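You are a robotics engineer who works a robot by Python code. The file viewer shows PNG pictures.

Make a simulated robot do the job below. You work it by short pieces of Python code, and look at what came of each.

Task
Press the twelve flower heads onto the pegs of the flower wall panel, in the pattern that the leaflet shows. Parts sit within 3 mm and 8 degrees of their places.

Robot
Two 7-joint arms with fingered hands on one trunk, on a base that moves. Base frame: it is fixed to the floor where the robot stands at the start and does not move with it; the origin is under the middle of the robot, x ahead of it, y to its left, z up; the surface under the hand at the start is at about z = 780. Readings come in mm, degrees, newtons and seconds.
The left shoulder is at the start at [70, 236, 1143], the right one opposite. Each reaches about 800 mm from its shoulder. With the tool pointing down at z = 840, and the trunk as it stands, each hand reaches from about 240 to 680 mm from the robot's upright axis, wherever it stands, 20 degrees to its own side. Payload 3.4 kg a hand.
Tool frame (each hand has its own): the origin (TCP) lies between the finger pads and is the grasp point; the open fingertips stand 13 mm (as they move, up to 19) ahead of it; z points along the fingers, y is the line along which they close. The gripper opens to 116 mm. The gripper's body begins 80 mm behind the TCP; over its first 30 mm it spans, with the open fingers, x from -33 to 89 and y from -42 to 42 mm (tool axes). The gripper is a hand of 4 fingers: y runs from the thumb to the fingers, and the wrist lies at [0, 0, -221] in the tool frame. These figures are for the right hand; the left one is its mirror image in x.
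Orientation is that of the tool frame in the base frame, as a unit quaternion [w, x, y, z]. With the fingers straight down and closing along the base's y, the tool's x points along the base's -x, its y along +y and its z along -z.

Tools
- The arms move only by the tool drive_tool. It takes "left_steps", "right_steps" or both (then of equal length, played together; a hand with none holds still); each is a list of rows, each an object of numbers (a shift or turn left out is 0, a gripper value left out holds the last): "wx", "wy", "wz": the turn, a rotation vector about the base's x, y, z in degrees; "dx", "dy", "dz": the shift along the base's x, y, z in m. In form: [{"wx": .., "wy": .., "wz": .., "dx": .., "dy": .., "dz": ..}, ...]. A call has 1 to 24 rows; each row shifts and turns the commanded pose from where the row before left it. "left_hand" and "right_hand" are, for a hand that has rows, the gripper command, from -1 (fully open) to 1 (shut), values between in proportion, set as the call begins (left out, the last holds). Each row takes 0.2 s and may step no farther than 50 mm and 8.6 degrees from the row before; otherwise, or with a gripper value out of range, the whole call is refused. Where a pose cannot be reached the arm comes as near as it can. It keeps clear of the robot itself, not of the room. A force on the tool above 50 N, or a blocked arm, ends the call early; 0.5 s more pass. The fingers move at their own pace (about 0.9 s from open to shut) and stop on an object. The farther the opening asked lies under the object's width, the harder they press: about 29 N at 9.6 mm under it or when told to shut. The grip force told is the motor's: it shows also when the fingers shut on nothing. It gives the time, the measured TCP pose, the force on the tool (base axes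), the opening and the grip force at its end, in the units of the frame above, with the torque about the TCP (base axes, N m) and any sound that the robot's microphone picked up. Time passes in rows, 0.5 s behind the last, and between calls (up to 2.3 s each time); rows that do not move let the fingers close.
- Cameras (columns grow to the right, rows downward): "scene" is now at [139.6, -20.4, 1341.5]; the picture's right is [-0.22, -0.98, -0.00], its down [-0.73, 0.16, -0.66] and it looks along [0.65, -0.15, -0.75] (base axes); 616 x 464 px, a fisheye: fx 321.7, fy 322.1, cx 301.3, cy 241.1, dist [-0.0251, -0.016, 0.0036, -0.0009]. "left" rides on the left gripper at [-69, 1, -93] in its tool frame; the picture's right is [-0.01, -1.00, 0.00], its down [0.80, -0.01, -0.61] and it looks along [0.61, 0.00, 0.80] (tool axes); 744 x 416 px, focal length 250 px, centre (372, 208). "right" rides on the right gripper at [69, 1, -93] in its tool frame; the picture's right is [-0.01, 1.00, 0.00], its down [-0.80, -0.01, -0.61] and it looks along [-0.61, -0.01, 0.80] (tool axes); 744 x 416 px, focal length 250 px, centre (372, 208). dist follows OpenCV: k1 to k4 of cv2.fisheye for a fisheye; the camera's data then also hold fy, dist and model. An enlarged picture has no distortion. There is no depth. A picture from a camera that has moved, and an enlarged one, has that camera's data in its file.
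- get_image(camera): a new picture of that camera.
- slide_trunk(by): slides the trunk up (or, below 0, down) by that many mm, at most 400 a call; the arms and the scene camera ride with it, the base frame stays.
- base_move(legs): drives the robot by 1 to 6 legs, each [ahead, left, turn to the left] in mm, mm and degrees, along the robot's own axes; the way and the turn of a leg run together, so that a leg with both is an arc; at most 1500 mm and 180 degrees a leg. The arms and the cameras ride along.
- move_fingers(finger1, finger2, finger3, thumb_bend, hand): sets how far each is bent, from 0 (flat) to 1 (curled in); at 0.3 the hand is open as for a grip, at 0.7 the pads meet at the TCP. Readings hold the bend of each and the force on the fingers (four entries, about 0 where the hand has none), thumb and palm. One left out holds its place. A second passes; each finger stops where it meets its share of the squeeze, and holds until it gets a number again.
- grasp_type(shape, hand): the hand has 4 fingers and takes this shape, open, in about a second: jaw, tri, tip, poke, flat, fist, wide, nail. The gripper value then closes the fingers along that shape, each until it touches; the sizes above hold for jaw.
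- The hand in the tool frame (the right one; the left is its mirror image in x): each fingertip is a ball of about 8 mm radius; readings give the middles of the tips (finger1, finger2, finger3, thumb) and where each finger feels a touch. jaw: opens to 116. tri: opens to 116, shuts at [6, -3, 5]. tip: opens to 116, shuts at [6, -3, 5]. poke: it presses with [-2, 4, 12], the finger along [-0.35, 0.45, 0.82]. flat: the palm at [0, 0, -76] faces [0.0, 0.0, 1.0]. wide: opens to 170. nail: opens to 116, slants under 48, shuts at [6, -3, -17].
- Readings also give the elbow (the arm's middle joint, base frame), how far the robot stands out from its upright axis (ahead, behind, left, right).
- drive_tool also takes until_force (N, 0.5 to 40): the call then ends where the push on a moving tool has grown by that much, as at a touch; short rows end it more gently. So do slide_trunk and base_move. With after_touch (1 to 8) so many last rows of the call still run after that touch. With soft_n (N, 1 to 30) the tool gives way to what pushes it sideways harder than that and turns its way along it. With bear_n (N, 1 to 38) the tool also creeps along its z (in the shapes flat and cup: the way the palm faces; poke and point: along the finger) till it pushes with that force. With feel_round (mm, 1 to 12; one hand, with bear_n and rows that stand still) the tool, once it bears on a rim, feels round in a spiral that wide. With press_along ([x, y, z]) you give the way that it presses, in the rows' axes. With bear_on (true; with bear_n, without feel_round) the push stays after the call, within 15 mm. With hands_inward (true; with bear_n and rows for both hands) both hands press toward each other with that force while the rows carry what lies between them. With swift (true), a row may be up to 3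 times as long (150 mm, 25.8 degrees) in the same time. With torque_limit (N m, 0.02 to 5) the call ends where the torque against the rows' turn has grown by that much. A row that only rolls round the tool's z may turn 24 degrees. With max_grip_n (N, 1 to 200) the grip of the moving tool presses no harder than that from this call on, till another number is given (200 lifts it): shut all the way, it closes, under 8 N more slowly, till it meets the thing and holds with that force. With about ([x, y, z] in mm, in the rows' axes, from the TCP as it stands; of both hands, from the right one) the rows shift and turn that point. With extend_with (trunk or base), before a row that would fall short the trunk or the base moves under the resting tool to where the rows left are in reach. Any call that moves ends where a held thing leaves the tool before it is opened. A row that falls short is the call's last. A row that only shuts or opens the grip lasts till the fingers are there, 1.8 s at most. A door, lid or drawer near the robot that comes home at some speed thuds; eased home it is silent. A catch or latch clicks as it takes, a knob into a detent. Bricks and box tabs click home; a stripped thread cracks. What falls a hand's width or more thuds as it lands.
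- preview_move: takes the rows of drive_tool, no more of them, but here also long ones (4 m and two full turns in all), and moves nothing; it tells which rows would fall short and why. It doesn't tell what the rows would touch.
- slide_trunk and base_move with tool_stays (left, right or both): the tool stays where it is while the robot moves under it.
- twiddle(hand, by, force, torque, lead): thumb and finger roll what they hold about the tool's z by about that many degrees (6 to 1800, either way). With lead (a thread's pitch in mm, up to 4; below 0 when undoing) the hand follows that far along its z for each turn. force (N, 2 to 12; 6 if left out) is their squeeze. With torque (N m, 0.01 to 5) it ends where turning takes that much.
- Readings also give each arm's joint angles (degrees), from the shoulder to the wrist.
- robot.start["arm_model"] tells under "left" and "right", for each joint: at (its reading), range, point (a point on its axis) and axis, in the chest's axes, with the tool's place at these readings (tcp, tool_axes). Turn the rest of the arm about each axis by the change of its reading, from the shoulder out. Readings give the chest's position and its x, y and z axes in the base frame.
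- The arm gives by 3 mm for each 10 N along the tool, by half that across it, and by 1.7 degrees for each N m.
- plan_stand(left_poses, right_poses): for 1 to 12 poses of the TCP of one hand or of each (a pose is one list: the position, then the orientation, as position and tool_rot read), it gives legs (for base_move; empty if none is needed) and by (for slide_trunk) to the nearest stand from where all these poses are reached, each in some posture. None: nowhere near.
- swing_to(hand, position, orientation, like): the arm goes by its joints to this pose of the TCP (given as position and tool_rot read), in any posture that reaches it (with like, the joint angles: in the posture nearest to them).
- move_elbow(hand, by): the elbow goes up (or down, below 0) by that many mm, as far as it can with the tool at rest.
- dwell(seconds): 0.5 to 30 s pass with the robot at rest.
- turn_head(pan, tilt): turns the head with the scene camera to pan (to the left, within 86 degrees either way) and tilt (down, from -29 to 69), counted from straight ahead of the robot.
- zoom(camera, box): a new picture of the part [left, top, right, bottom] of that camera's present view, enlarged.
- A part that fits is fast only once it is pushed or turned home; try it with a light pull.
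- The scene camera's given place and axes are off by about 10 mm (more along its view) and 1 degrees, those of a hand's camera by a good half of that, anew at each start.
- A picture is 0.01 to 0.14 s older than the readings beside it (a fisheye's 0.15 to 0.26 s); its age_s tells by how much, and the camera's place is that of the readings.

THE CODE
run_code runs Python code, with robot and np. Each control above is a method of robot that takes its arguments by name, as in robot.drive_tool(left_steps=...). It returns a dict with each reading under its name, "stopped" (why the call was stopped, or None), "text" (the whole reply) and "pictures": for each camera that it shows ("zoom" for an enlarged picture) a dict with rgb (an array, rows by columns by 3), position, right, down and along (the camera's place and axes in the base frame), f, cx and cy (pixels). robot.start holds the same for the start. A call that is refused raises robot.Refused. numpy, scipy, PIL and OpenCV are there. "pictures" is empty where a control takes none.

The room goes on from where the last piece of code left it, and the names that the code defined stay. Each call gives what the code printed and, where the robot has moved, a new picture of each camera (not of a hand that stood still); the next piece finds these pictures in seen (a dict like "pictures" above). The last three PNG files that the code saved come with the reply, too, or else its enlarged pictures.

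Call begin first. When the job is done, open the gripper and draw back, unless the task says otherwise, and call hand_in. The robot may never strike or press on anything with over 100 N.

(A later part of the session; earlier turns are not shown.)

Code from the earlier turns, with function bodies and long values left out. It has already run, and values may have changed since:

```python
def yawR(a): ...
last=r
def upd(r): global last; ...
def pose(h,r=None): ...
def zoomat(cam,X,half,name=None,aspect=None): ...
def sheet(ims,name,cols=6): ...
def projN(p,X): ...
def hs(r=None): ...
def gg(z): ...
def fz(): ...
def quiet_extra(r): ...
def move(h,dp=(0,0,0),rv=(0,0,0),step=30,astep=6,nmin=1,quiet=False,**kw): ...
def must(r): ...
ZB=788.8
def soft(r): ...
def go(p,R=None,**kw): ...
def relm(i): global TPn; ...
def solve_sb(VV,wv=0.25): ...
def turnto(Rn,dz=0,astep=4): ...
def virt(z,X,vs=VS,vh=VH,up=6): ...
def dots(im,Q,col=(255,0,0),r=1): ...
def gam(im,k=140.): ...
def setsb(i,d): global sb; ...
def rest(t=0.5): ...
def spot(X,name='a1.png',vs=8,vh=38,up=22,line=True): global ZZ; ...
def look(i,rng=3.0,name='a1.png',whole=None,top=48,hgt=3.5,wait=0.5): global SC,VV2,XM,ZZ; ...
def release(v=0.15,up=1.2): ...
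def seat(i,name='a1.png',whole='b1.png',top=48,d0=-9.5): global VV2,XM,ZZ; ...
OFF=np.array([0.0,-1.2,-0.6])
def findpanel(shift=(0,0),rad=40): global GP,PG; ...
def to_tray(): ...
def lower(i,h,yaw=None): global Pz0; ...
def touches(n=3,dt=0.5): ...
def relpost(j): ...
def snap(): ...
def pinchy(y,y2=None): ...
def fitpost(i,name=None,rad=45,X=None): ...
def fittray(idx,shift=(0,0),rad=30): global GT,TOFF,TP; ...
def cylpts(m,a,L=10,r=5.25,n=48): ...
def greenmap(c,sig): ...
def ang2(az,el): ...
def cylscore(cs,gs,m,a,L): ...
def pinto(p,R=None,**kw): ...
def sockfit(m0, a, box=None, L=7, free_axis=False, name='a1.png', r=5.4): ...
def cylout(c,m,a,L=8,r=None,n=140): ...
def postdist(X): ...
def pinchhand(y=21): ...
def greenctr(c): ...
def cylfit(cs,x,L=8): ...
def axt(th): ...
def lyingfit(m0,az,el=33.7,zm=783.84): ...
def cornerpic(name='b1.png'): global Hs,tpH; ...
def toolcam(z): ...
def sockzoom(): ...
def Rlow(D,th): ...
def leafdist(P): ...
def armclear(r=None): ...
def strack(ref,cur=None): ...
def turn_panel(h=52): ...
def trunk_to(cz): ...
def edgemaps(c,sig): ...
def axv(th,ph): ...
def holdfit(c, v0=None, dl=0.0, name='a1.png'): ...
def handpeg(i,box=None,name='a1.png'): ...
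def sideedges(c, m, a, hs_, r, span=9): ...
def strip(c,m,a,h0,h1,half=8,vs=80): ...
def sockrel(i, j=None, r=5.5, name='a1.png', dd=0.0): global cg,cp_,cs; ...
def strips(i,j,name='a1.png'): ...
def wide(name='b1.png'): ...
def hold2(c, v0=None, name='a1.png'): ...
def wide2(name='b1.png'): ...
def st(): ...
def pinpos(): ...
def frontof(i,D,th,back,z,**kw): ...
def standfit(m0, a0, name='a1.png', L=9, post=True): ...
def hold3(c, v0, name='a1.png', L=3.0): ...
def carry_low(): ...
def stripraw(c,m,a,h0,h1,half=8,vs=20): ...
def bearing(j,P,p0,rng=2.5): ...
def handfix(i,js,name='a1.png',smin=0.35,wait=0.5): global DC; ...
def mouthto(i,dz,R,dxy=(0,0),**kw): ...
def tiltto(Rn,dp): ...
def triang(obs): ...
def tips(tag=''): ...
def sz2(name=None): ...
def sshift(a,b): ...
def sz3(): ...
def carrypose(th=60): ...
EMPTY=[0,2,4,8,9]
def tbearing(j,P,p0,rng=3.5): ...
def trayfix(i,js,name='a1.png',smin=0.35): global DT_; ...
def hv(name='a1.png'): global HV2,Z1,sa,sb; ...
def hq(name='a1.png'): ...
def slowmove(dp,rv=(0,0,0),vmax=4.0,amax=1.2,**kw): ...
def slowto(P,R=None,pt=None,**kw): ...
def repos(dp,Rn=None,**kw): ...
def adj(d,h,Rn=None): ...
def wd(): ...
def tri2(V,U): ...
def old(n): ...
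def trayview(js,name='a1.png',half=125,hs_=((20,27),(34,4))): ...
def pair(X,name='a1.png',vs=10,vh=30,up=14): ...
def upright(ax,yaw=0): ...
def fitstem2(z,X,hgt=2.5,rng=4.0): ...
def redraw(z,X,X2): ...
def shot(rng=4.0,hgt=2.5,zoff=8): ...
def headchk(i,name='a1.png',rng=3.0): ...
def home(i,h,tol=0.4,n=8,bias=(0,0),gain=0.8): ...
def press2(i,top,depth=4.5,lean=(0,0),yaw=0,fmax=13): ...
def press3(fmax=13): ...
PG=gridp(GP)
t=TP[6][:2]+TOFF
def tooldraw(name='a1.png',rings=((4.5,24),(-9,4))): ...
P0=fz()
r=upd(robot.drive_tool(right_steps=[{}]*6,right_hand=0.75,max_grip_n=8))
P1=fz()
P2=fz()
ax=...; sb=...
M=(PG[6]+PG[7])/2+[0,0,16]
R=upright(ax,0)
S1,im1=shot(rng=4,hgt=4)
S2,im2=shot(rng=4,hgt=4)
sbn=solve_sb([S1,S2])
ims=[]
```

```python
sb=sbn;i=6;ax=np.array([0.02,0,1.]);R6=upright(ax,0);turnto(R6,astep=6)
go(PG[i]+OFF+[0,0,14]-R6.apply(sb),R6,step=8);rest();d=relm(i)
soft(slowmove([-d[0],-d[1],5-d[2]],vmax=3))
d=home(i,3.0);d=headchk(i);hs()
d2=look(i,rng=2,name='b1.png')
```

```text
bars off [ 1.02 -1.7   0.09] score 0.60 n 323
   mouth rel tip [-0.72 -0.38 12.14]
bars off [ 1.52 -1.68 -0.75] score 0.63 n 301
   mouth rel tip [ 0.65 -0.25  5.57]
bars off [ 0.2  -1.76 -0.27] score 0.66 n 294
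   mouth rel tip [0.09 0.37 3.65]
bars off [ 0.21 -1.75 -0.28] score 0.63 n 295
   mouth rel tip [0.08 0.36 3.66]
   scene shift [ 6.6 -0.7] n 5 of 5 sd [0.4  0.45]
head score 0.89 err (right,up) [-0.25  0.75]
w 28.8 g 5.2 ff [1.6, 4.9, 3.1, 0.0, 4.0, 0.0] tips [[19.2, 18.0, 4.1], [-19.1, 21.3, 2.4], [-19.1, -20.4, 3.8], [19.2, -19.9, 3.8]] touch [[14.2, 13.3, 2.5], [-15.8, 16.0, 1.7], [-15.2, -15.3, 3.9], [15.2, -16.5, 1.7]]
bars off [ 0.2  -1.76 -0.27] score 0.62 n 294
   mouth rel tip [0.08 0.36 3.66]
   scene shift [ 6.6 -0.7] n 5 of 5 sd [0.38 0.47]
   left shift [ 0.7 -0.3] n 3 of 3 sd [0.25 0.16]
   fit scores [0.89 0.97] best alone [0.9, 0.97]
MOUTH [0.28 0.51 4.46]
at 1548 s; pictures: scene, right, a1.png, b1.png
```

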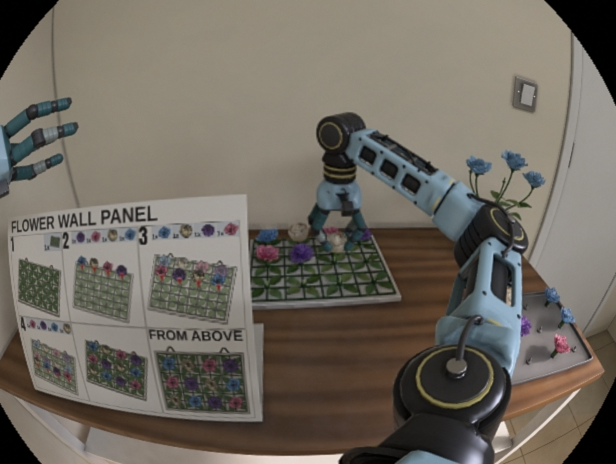

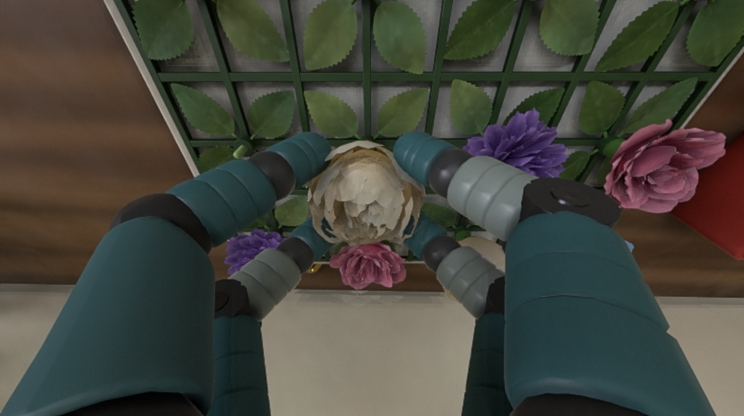

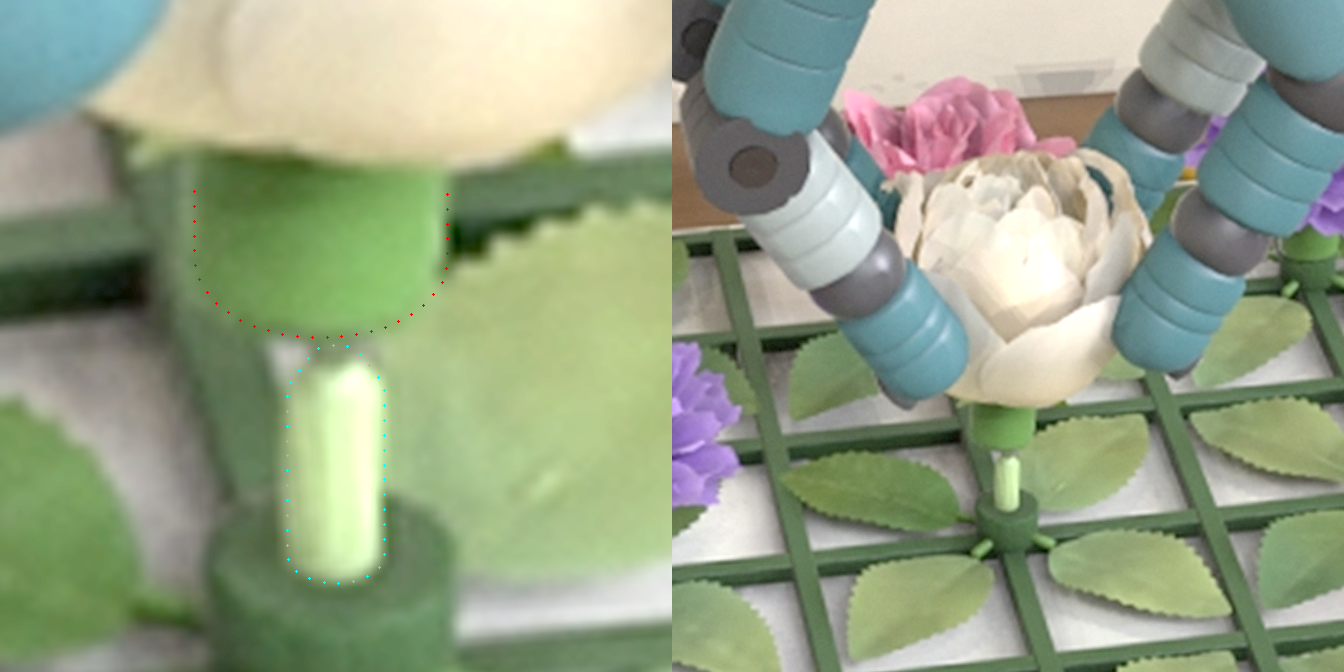

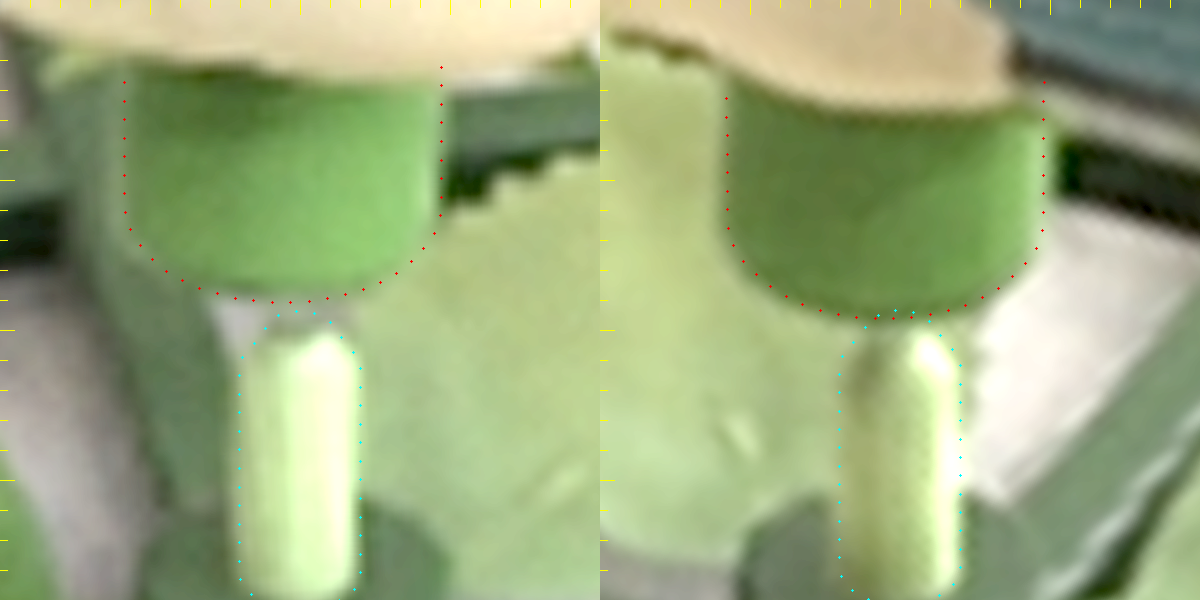

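```python
setsb(i,d2)
d=home(i,2.5,tol=0.35,bias=(0,-0.1))
Pa=fz()
def sink(i,dzs,f=2.5,fstop=4):
    for dz in dzs:
        r=upd(robot.slide_trunk(by=float(dz),until_force=f));print(r['stopped'],r['right_force'],quiet_extra(r));rest();d=relm(i);print('   F',last['right_mean force'],'ff',last['right_finger forces'])
        if r['stopped'] or last['right_mean force'][2]>fstop:break
    return d
d=sink(i,[-(d[2]-0.3),-3])
d2=look(i,rng=2,name='a1.png',whole='b1.png')
```

```text
sb [-0.32  0.65 35.01]
bars off [ 0.2  -1.76 -0.28] score 0.65 n 294
   mouth rel tip [0.28 0.51 4.46]
bars off [ 1.53 -0.97  0.22] score 0.62 n 300
   mouth rel tip [-0.43 -0.16  3.47]
bars off [ 1.15 -1.97 -0.81] score 0.64 n 285
   mouth rel tip [ 0.35 -0.74  1.76]
bars off [-1.37 -1.44 -0.27] score 0.62 n 290
   mouth rel tip [0.73 0.46 1.64]
bars off [ 0.9  -1.51 -0.37] score 0.62 n 289
   mouth rel tip [0.24 0.17 2.57]
bars off [-0.6   0.18 -1.33] score 0.63 n 292
   mouth rel tip [ 0.09 -0.17  3.16]
None [0.5, 0.3, -0.7] []
bars off [ 0.19 -2.48 -0.25] score 0.63 n 277
   mouth rel tip [ 0.32  0.19 -0.01]
   F [-0.09, 0.32, -0.13] ff [1.6, 4.6, 2.5, 0.1, 4.0, 0.1]
None [0.7, -1.1, 1.8] []
bars off [-0.23 -1.23 -0.53] score 0.64 n 274
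   mouth rel tip [-0.04 -0.1  -2.47]
   F [0.21, 0.04, 1.79] ff [1.5, 4.3, 2.7, 0.0, 3.8, 0.0]
bars off [-0.22 -1.25 -0.6 ] score 0.63 n 274
   mouth rel tip [-0.05 -0.07 -2.4 ]
   scene shift [ 7.2 -0.8] n 4 of 4 sd [0.37 0.26]
   left shift [-3.6  0.7] n 3 of 3 sd [0.09 0.09]
   fit scores [0.85 0.95] best alone [0.85, 0.96]
MOUTH [-0.05 -0.07 -2.1 ]
at 1560 s; pictures: scene, right, left, a1.png, b1.png
```

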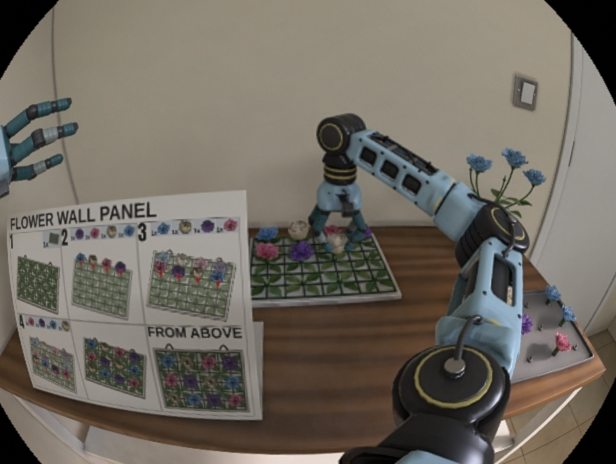

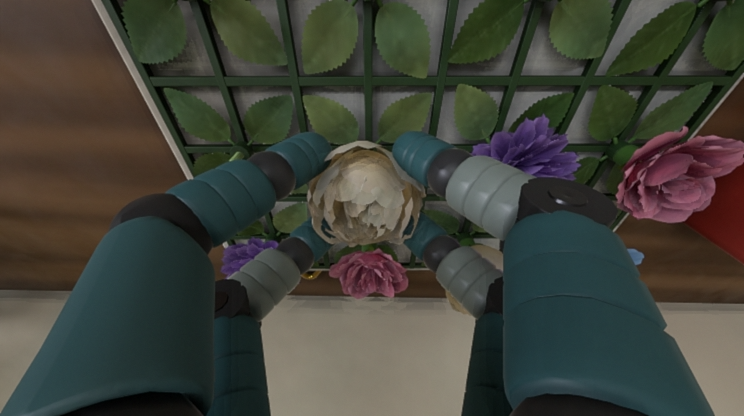

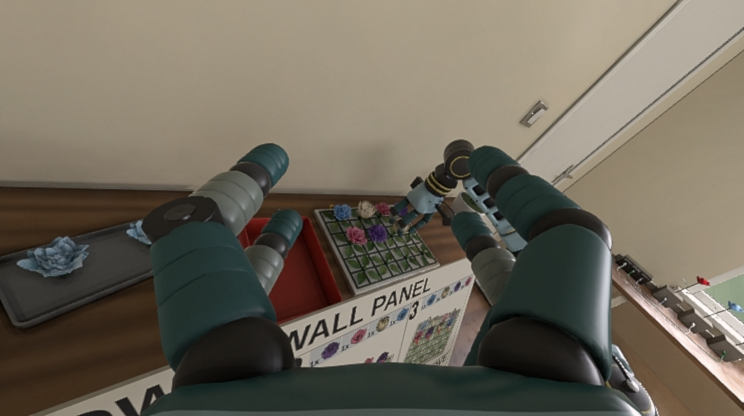

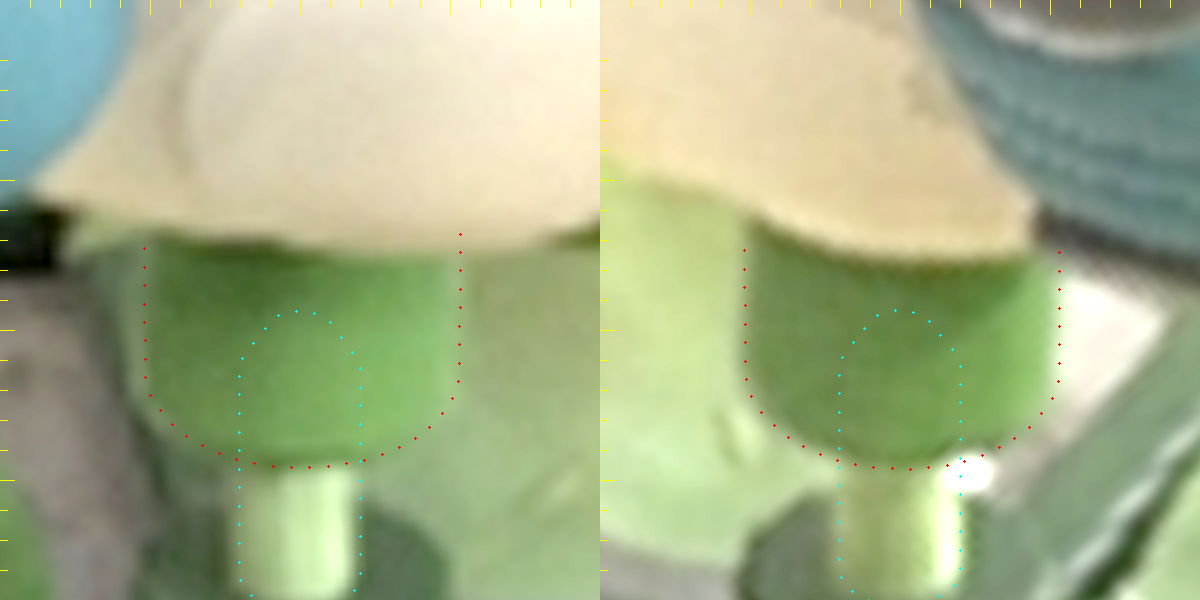

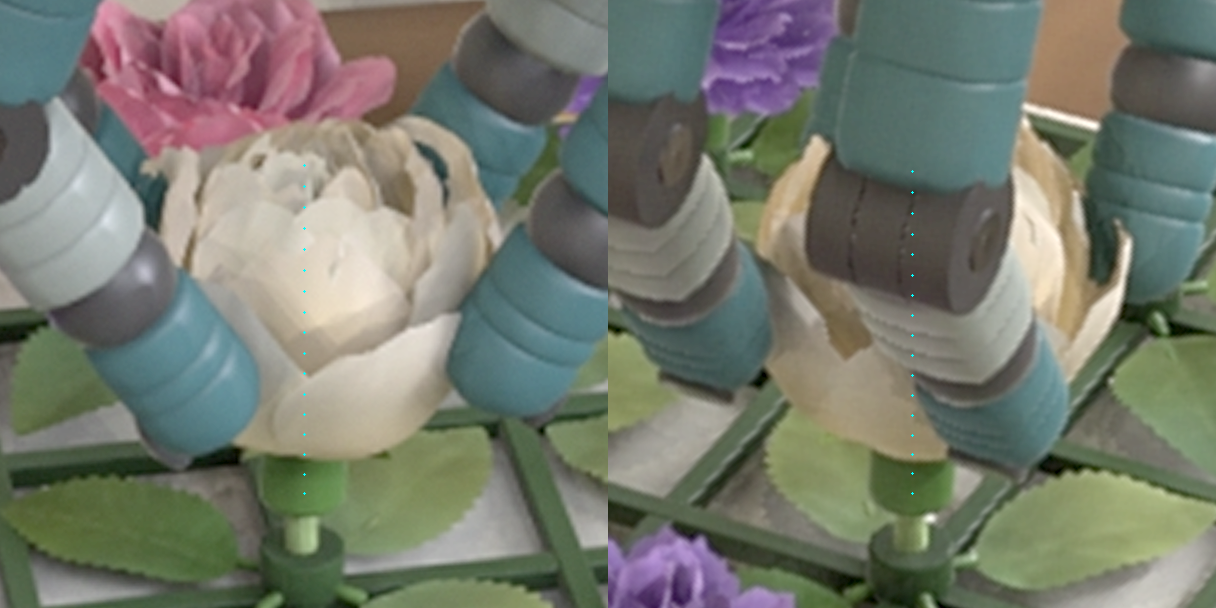

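```python
d=sink(i,[-2.5,-2.5],f=4,fstop=4.5)
d2=look(i,rng=3,name='a1.png',whole='b1.png');hs()
```

```text
None [0.6, -0.2, 1.6] []
bars off [ 1.01 -0.52 -0.32] score 0.62 n 273
   mouth rel tip [-0.09  0.02 -4.26]
   F [0.6, -0.46, 2.5] ff [2.9, 6.7, 5.0, 0.0, 5.6, 0.1]
None [0.1, 0.0, 4.2] []
bars off [ 0.77 -2.81 -0.31] score 0.64 n 259
   mouth rel tip [-0.16  0.01 -6.04]
   F [0.08, -0.39, 3.94] ff [3.4, 6.7, 5.4, 0.1, 5.4, 0.0]
bars off [ 0.76 -2.9  -0.27] score 0.61 n 259
   mouth rel tip [-0.14 -0.01 -6.07]
   scene shift [ 7.7 -0.2] n 4 of 4 sd [0.29 0.1 ]
   left shift [-5.5 -3.7] n 3 of 3 sd [0.09 0.16]
   fit scores [0.86 0.91] best alone [0.87, 0.91]
MOUTH [-0.69  0.54 -4.27]
w 28.2 g 8.2 ff [3.1, 6.8, 5.0, 0.1, 5.5, 0.0] tips [[19.0, 17.1, 4.7], [-18.9, 20.0, 2.8], [-19.5, -19.0, 2.7], [18.5, -19.7, 2.4]] touch [[13.6, 12.6, 2.4], [-15.5, 15.5, 2.5], [-15.4, -15.5, 1.7], [15.2, -15.5, 2.1]]
at 1564 s; pictures: scene, right, left, a1.png, b1.png
```

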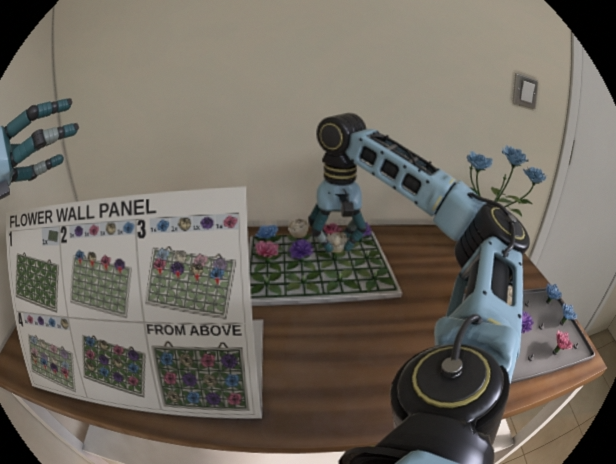

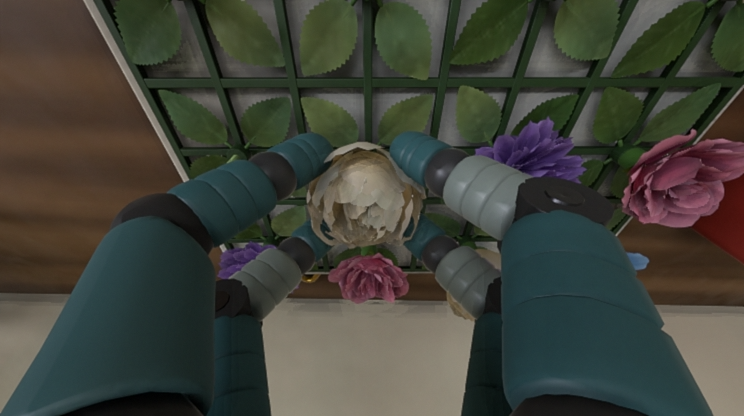

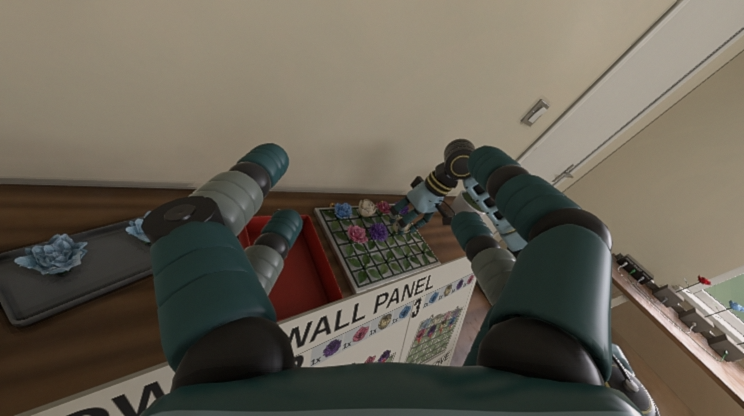

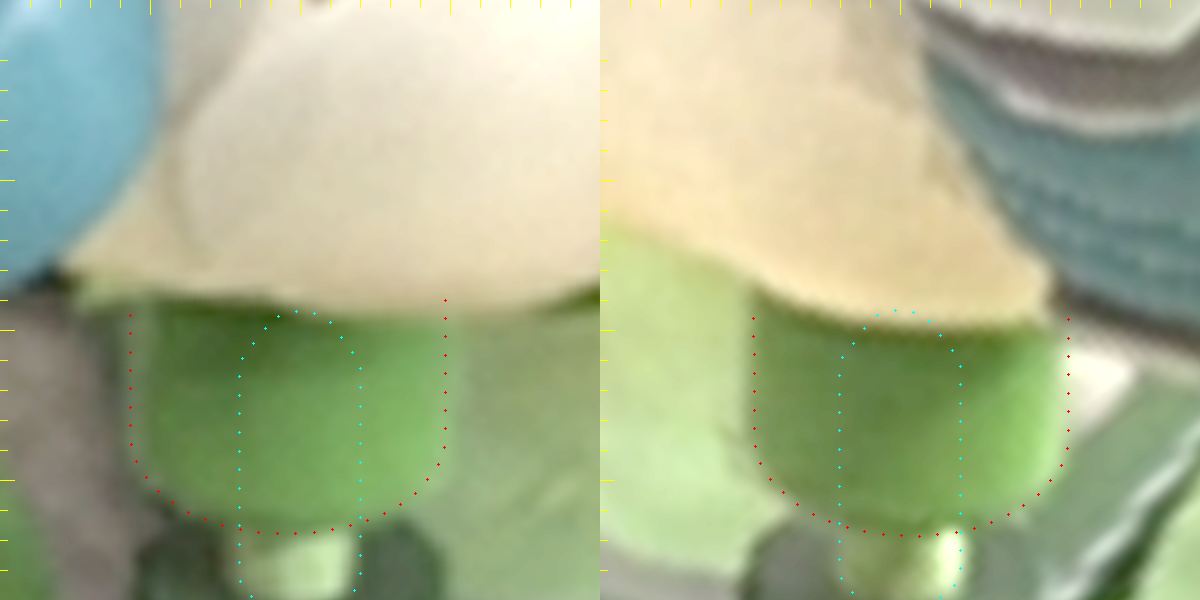

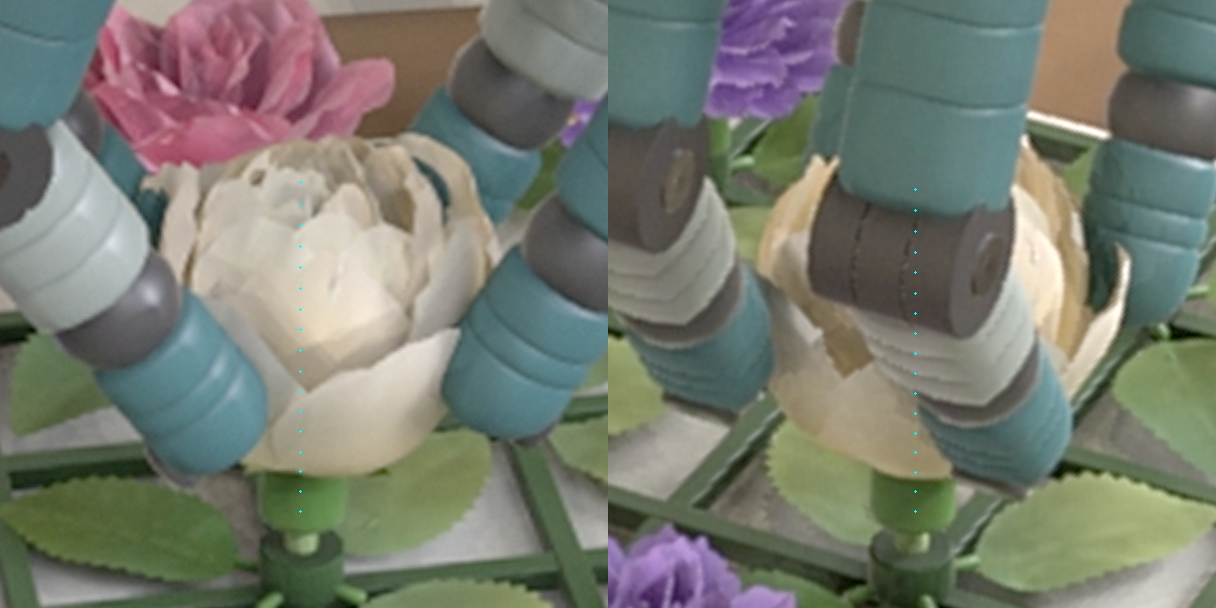

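```python
d=sink(i,[-2.0],f=4,fstop=5);hs()
r=upd(robot.slide_trunk(by=1.8));print(r['right_force'])
r=upd(robot.drive_tool(right_steps=[{}],right_hand=0.3,max_grip_n=10));hs();print(r['right_force'],quiet_extra(r))
for k in range(2):
    r=upd(robot.slide_trunk(by=8));print(r['right_force'],r['right_finger forces'])
r=upd(robot.slide_trunk(by=40));rest()
spot(PG[6],'a1.png')
```

```text
None [0.1, 1.2, 6.1] []
bars off [ 0.48 -2.03  0.02] score 0.65 n 252
   mouth rel tip [-0.2  -0.31 -7.83]
   F [0.08, -0.46, 4.86] ff [3.2, 6.1, 5.0, 0.0, 5.1, 0.0]
w 27.9 g 8.1 ff [3.2, 6.1, 5.0, 0.0, 5.1, 0.0] tips [[19.0, 17.1, 4.7], [-18.9, 20.0, 2.8], [-19.5, -19.0, 2.7], [19.0, -18.5, 2.4]] touch [[14.2, 13.5, 1.5], [-16.1, 14.2, 0.9], [-15.0, -14.9, 1.1], [15.2, -15.1, 2.3]]
[0.5, -0.2, 0.6]
w 40.2 g 0.1 ff [0.0, 0.0, 0.0, 0.0, 0.1, 0.0] tips [[18.9, 27.6, 5.2], [-19.0, 27.7, 5.2], [-19.1, -27.9, 5.5], [18.5, -28.7, 4.3]] touch None
[-0.3, 0.4, -0.1] []
[-0.1, -0.1, 0.3] [0.0, 0.0, 0.0, 0.0, 0.0, 0.0]
[0.4, -0.9, 0.4] [0.0, 0.0, 0.0, 0.1, 0.0, 0.1]
at 1571 s; pictures: scene, right, left, a1.png
```

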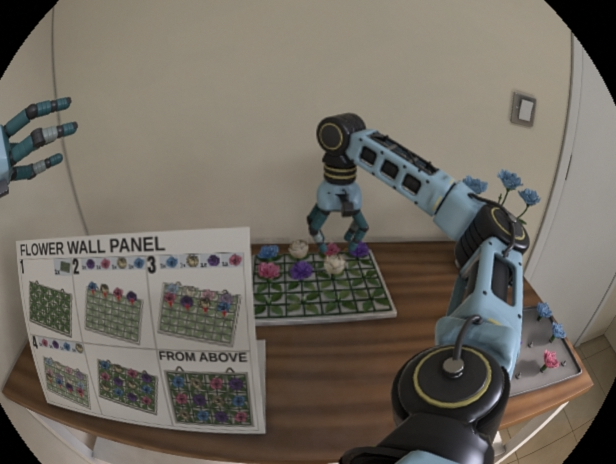

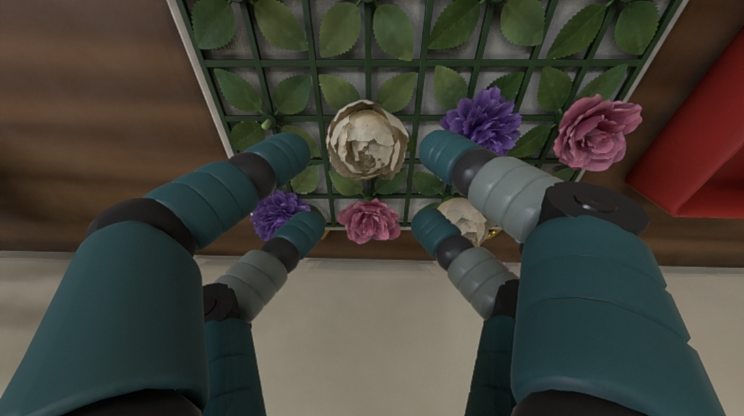

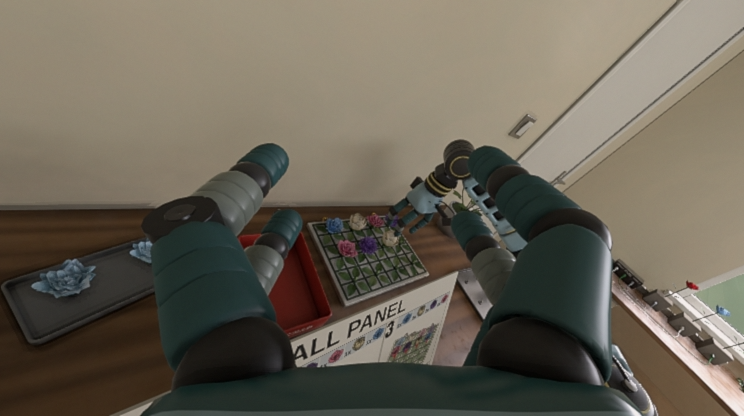

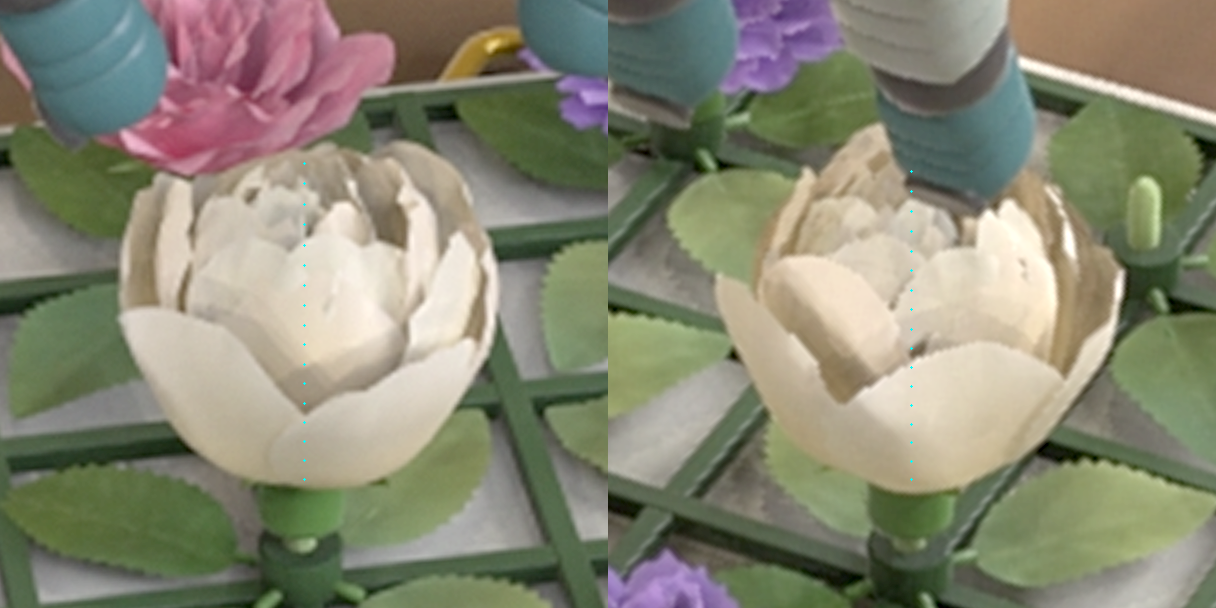

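```python
press2(6,53,6.0)
r=press3();rest();spot(PG[6],'a1.png',vs=6,vh=50,up=30)
```

```text
bars off [ 0.84 -2.39 -2.28] score 0.57 n 353
correction [  1.32  -0.22 -74.34]
touch z - expected 0.1
w 0.0 g 0.0 ff [0.1, 0.0, 0.0, 0.1, 1.4, 0.0] tips [[18.4, 13.2, -20.9], [-18.9, 12.5, -20.8], [-19.1, -11.1, -21.4], [1.2, 0.5, 5.4]] touch [None, None, None, [2.2, -1.0, 16.6]]
["stopped in row 12 (right hand): the force on the tool changed by as much as was asked; the commanded pose now lies on the row's line, as far along as the tool got"]
right pos [772.5  82.7 869.6] rot [ 0.11 -0.11 -0.23] F [0.5, 1.3, 5.8] w 0.0 g 0.0 stop stopped in row 12 (right hand): the force on the tool changed by as much as was asked; the commanded pose now lies on the row's line, as far along as the tool got
w 0.0 g 0.0 ff [0.1, 0.0, 0.0, 0.0, 5.7, 0.0] tips [[18.4, 13.2, -20.9], [-18.9, 12.5, -20.8], [-19.1, -11.1, -21.4], [1.7, -2.0, 7.3]] touch [None, None, None, [1.3, -4.9, 16.5]]
sank 4.600000000000023
["stopped in row 9 (right hand): the force on the tool changed by as much as was asked; the commanded pose now lies on the row's line, as far along as the tool got"]
right pos [772.9  83.1 869.3] rot [ 0.11 -0.11 -0.23] F [1.2, 2.2, 4.7] w 0.0 g 0.0 stop stopped in row 9 (right hand): the force on the tool changed by as much as was asked; the commanded pose now lies on the row's line, as far along as the tool got
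w 0.0 g 0.0 ff [0.1, 0.0, 0.0, 0.0, 5.6, 0.1] tips [[18.4, 13.2, -20.9], [-18.9, 12.5, -20.8], [-19.1, -11.1, -21.4], [1.7, -2.2, 5.9]] touch [None, None, None, [2.4, -3.8, 15.6]]
sank 4.900000000000091
["stopped in row 10 (right hand): the force on the tool changed by as much as was asked; the commanded pose now lies on the row's line, as far along as the tool got"]
right pos [772.7  84.2 868.5] rot [ 0.11 -0.11 -0.23] F [1.6, 1.3, 6.6] w 0.0 g 0.1 stop stopped in row 10 (right hand): the force on the tool changed by as much as was asked; the commanded pose now lies on the row's line, as far along as the tool got
w 0.0 g 0.1 ff [0.0, 0.0, 0.1, 0.1, 6.8, 0.0] tips [[18.4, 13.2, -20.9], [-18.9, 12.5, -20.8], [-19.1, -11.1, -21.4], [0.8, -1.0, 6.4]] touch [None, None, None, [1.8, -2.6, 15.7]]
sank 5.7000000000000455
at 1587 s; pictures: scene, right, a1.png
```

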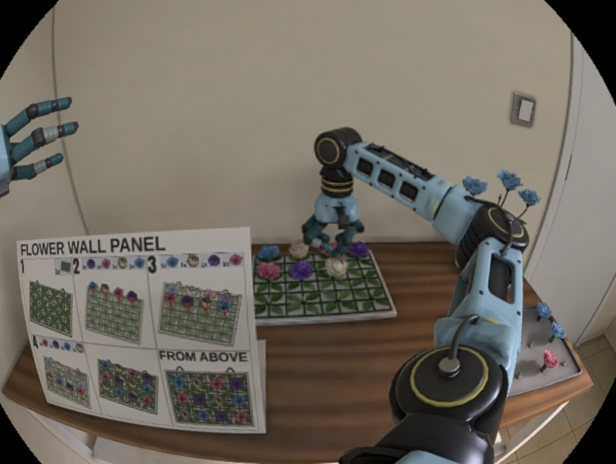

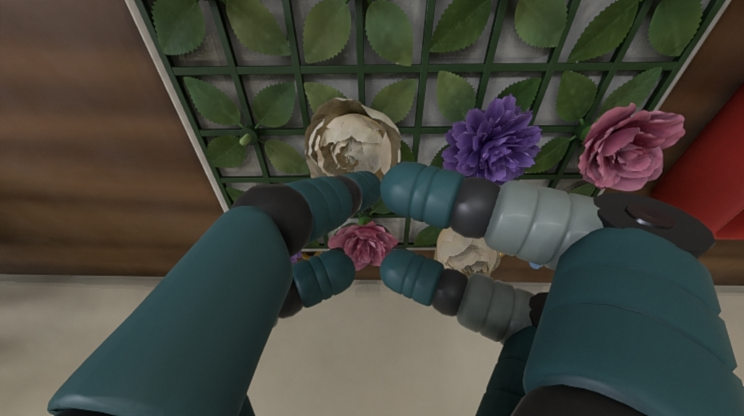

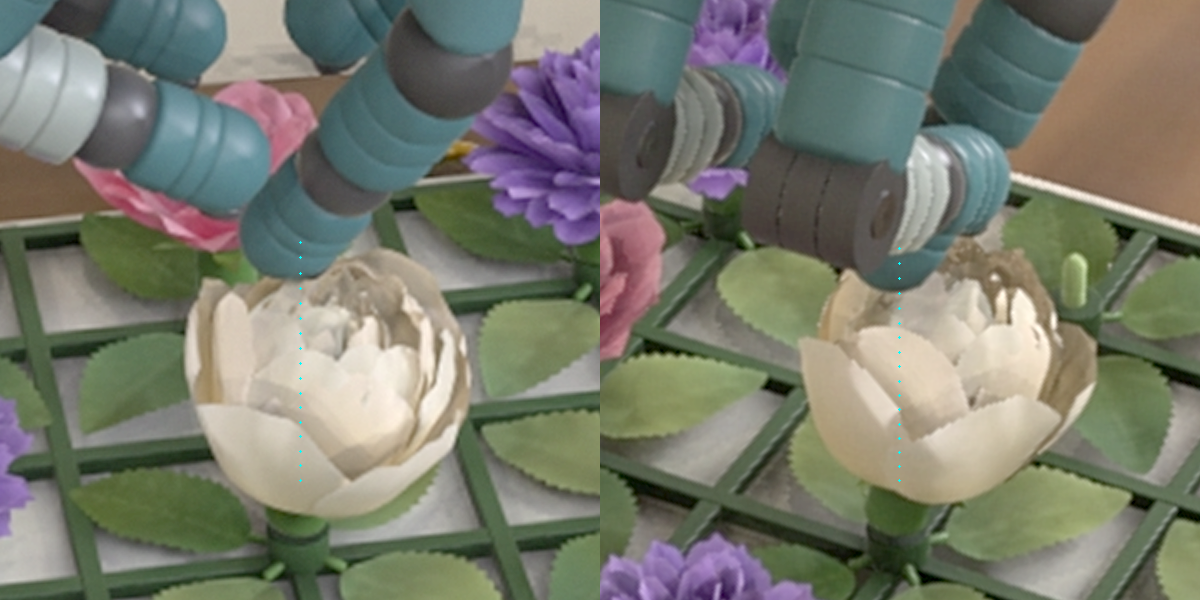

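```python
must(move('right',(0,0,16),step=2,quiet=True));rest();hs()
spot(PG[6],'a1.png',vs=8,vh=38,up=22)
```

```text
w 0.0 g 0.1 ff [0.1, 0.0, 0.0, 0.0, 0.1, 0.0] tips [[18.4, 13.2, -20.9], [-18.9, 12.5, -20.8], [-19.1, -11.1, -21.4], [0.2, 0.7, 5.9]] touch None
at 1590 s; pictures: scene, right, a1.png
```

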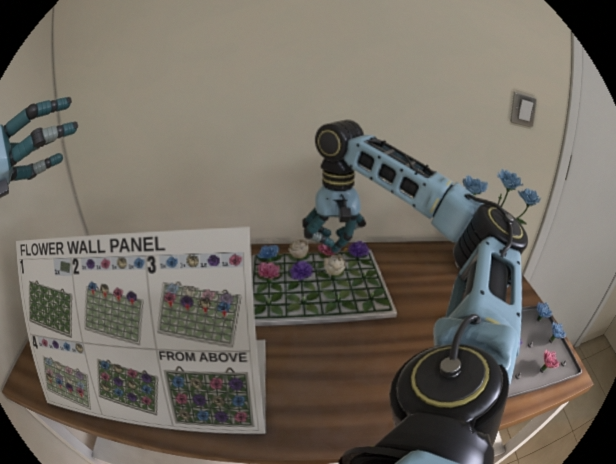

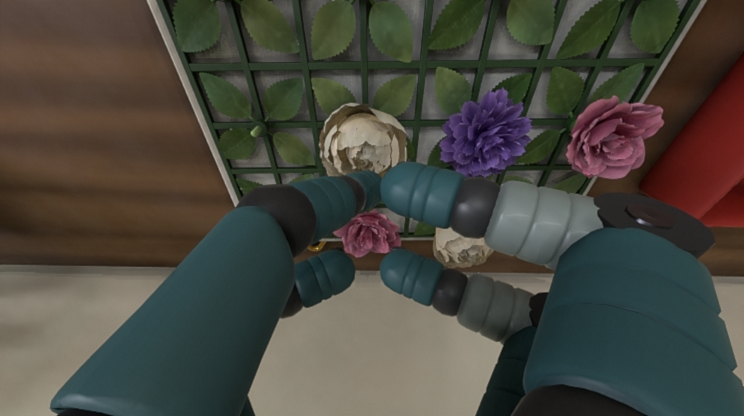

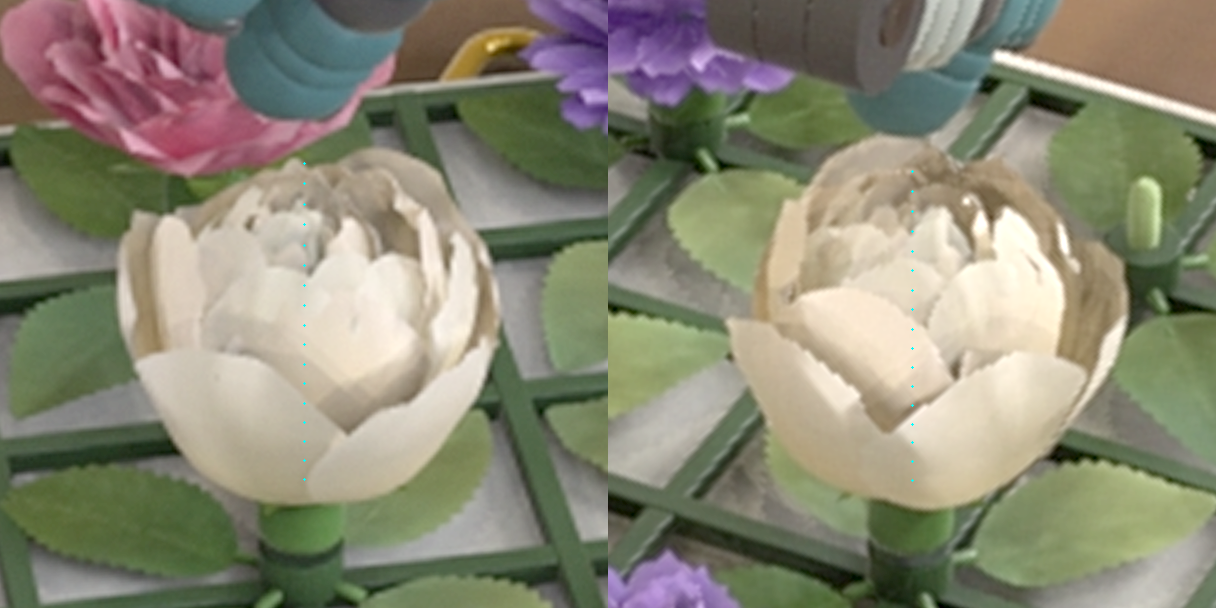

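```python
must(move('right',(-2.3,-1.2,-9),step=2,quiet=True,until_force=2))
for k in range(10):
    if max(last['right_finger forces'])>1.0:break
    move('right',(0,0,-0.9),step=0.9,quiet=True)
hs();r=move('right',(0,0,-2),step=0.7);rest();hs()
spot(PG[6],'a1.png',vs=8,vh=38,up=22)
```

```text
w 0.0 g 0.0 ff [0.0, 0.0, 0.0, 0.0, 1.5, 0.1] tips [[18.4, 13.2, -20.9], [-18.9, 12.5, -20.8], [-19.1, -11.1, -21.4], [0.2, 0.7, 5.9]] touch [None, None, None, [2.1, -1.5, 15.9]]
right pos [769.2  81.  871.5] rot [ 0.11 -0.11 -0.23] F [-0.6, 0.1, 3.7] w 0.0 g 0.1 stop None
w 0.0 g 0.1 ff [0.0, 0.0, 0.0, 0.0, 4.6, 0.1] tips [[18.4, 13.2, -20.9], [-18.9, 12.5, -20.8], [-19.1, -11.1, -21.4], [1.8, 1.4, 5.1]] touch [None, None, None, [2.2, 0.2, 15.4]]
at 1594 s; pictures: scene, right, a1.png
```

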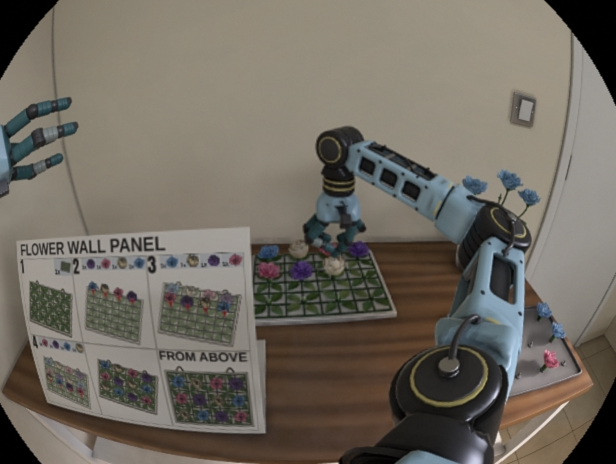

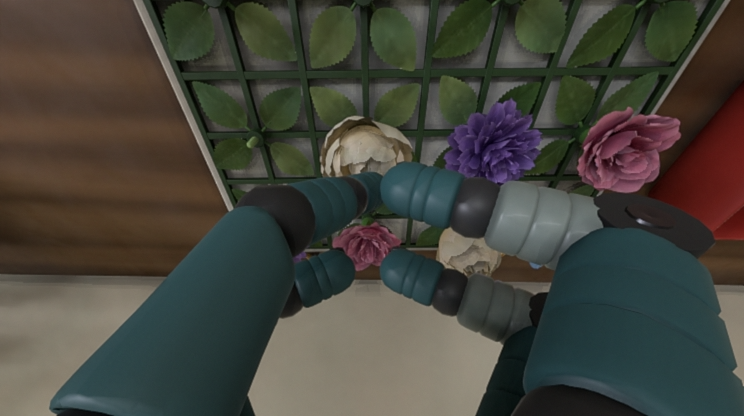

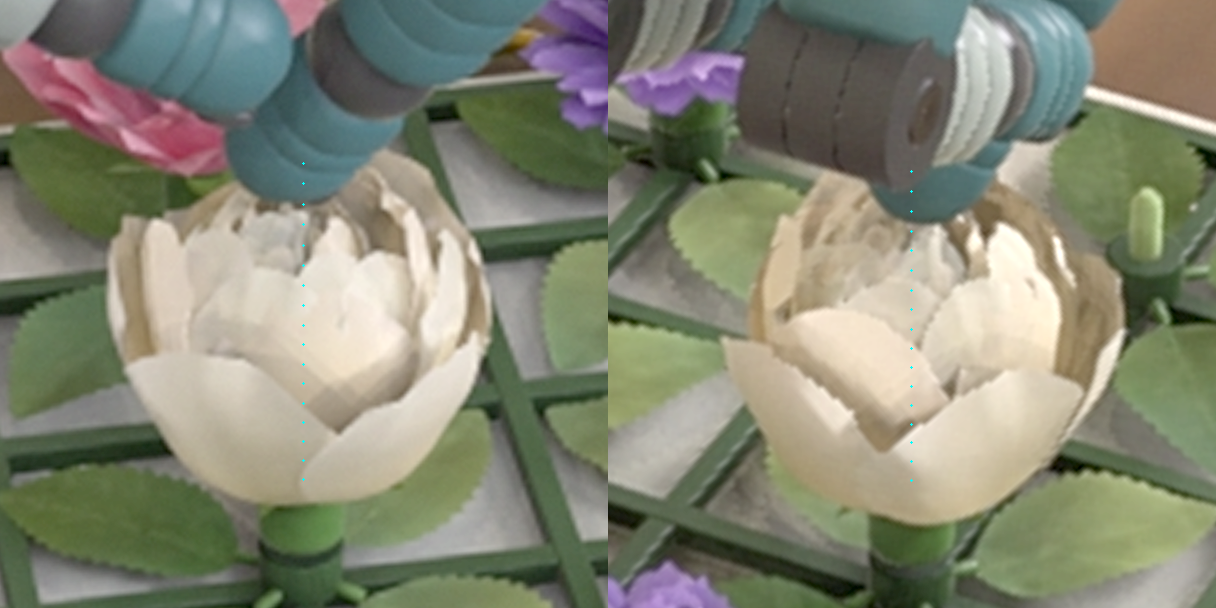

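```python
for k in range(7):
    r=upd(robot.slide_trunk(by=-1.5));print(r['right_force'],r['right_finger forces'][4],r.get('right_touch'),quiet_extra(r))
    F=np.array(r['right_force'])
    if 'snap' in r['text'] or F[2]>17 or np.hypot(*F[:2])>4:break
rest();spot(PG[6],'a1.png',vs=8,vh=38,up=22)
```

```text
[0.4, 0.2, 6.4] 5.9 [None, None, None, [2.7, -1.1, 15.7]] []
[-1.1, -0.2, 7.4] 7.5 [None, None, None, [1.7, -3.0, 17.2]] ['heard: snap']
at 1596 s; pictures: scene, left, a1.png
```

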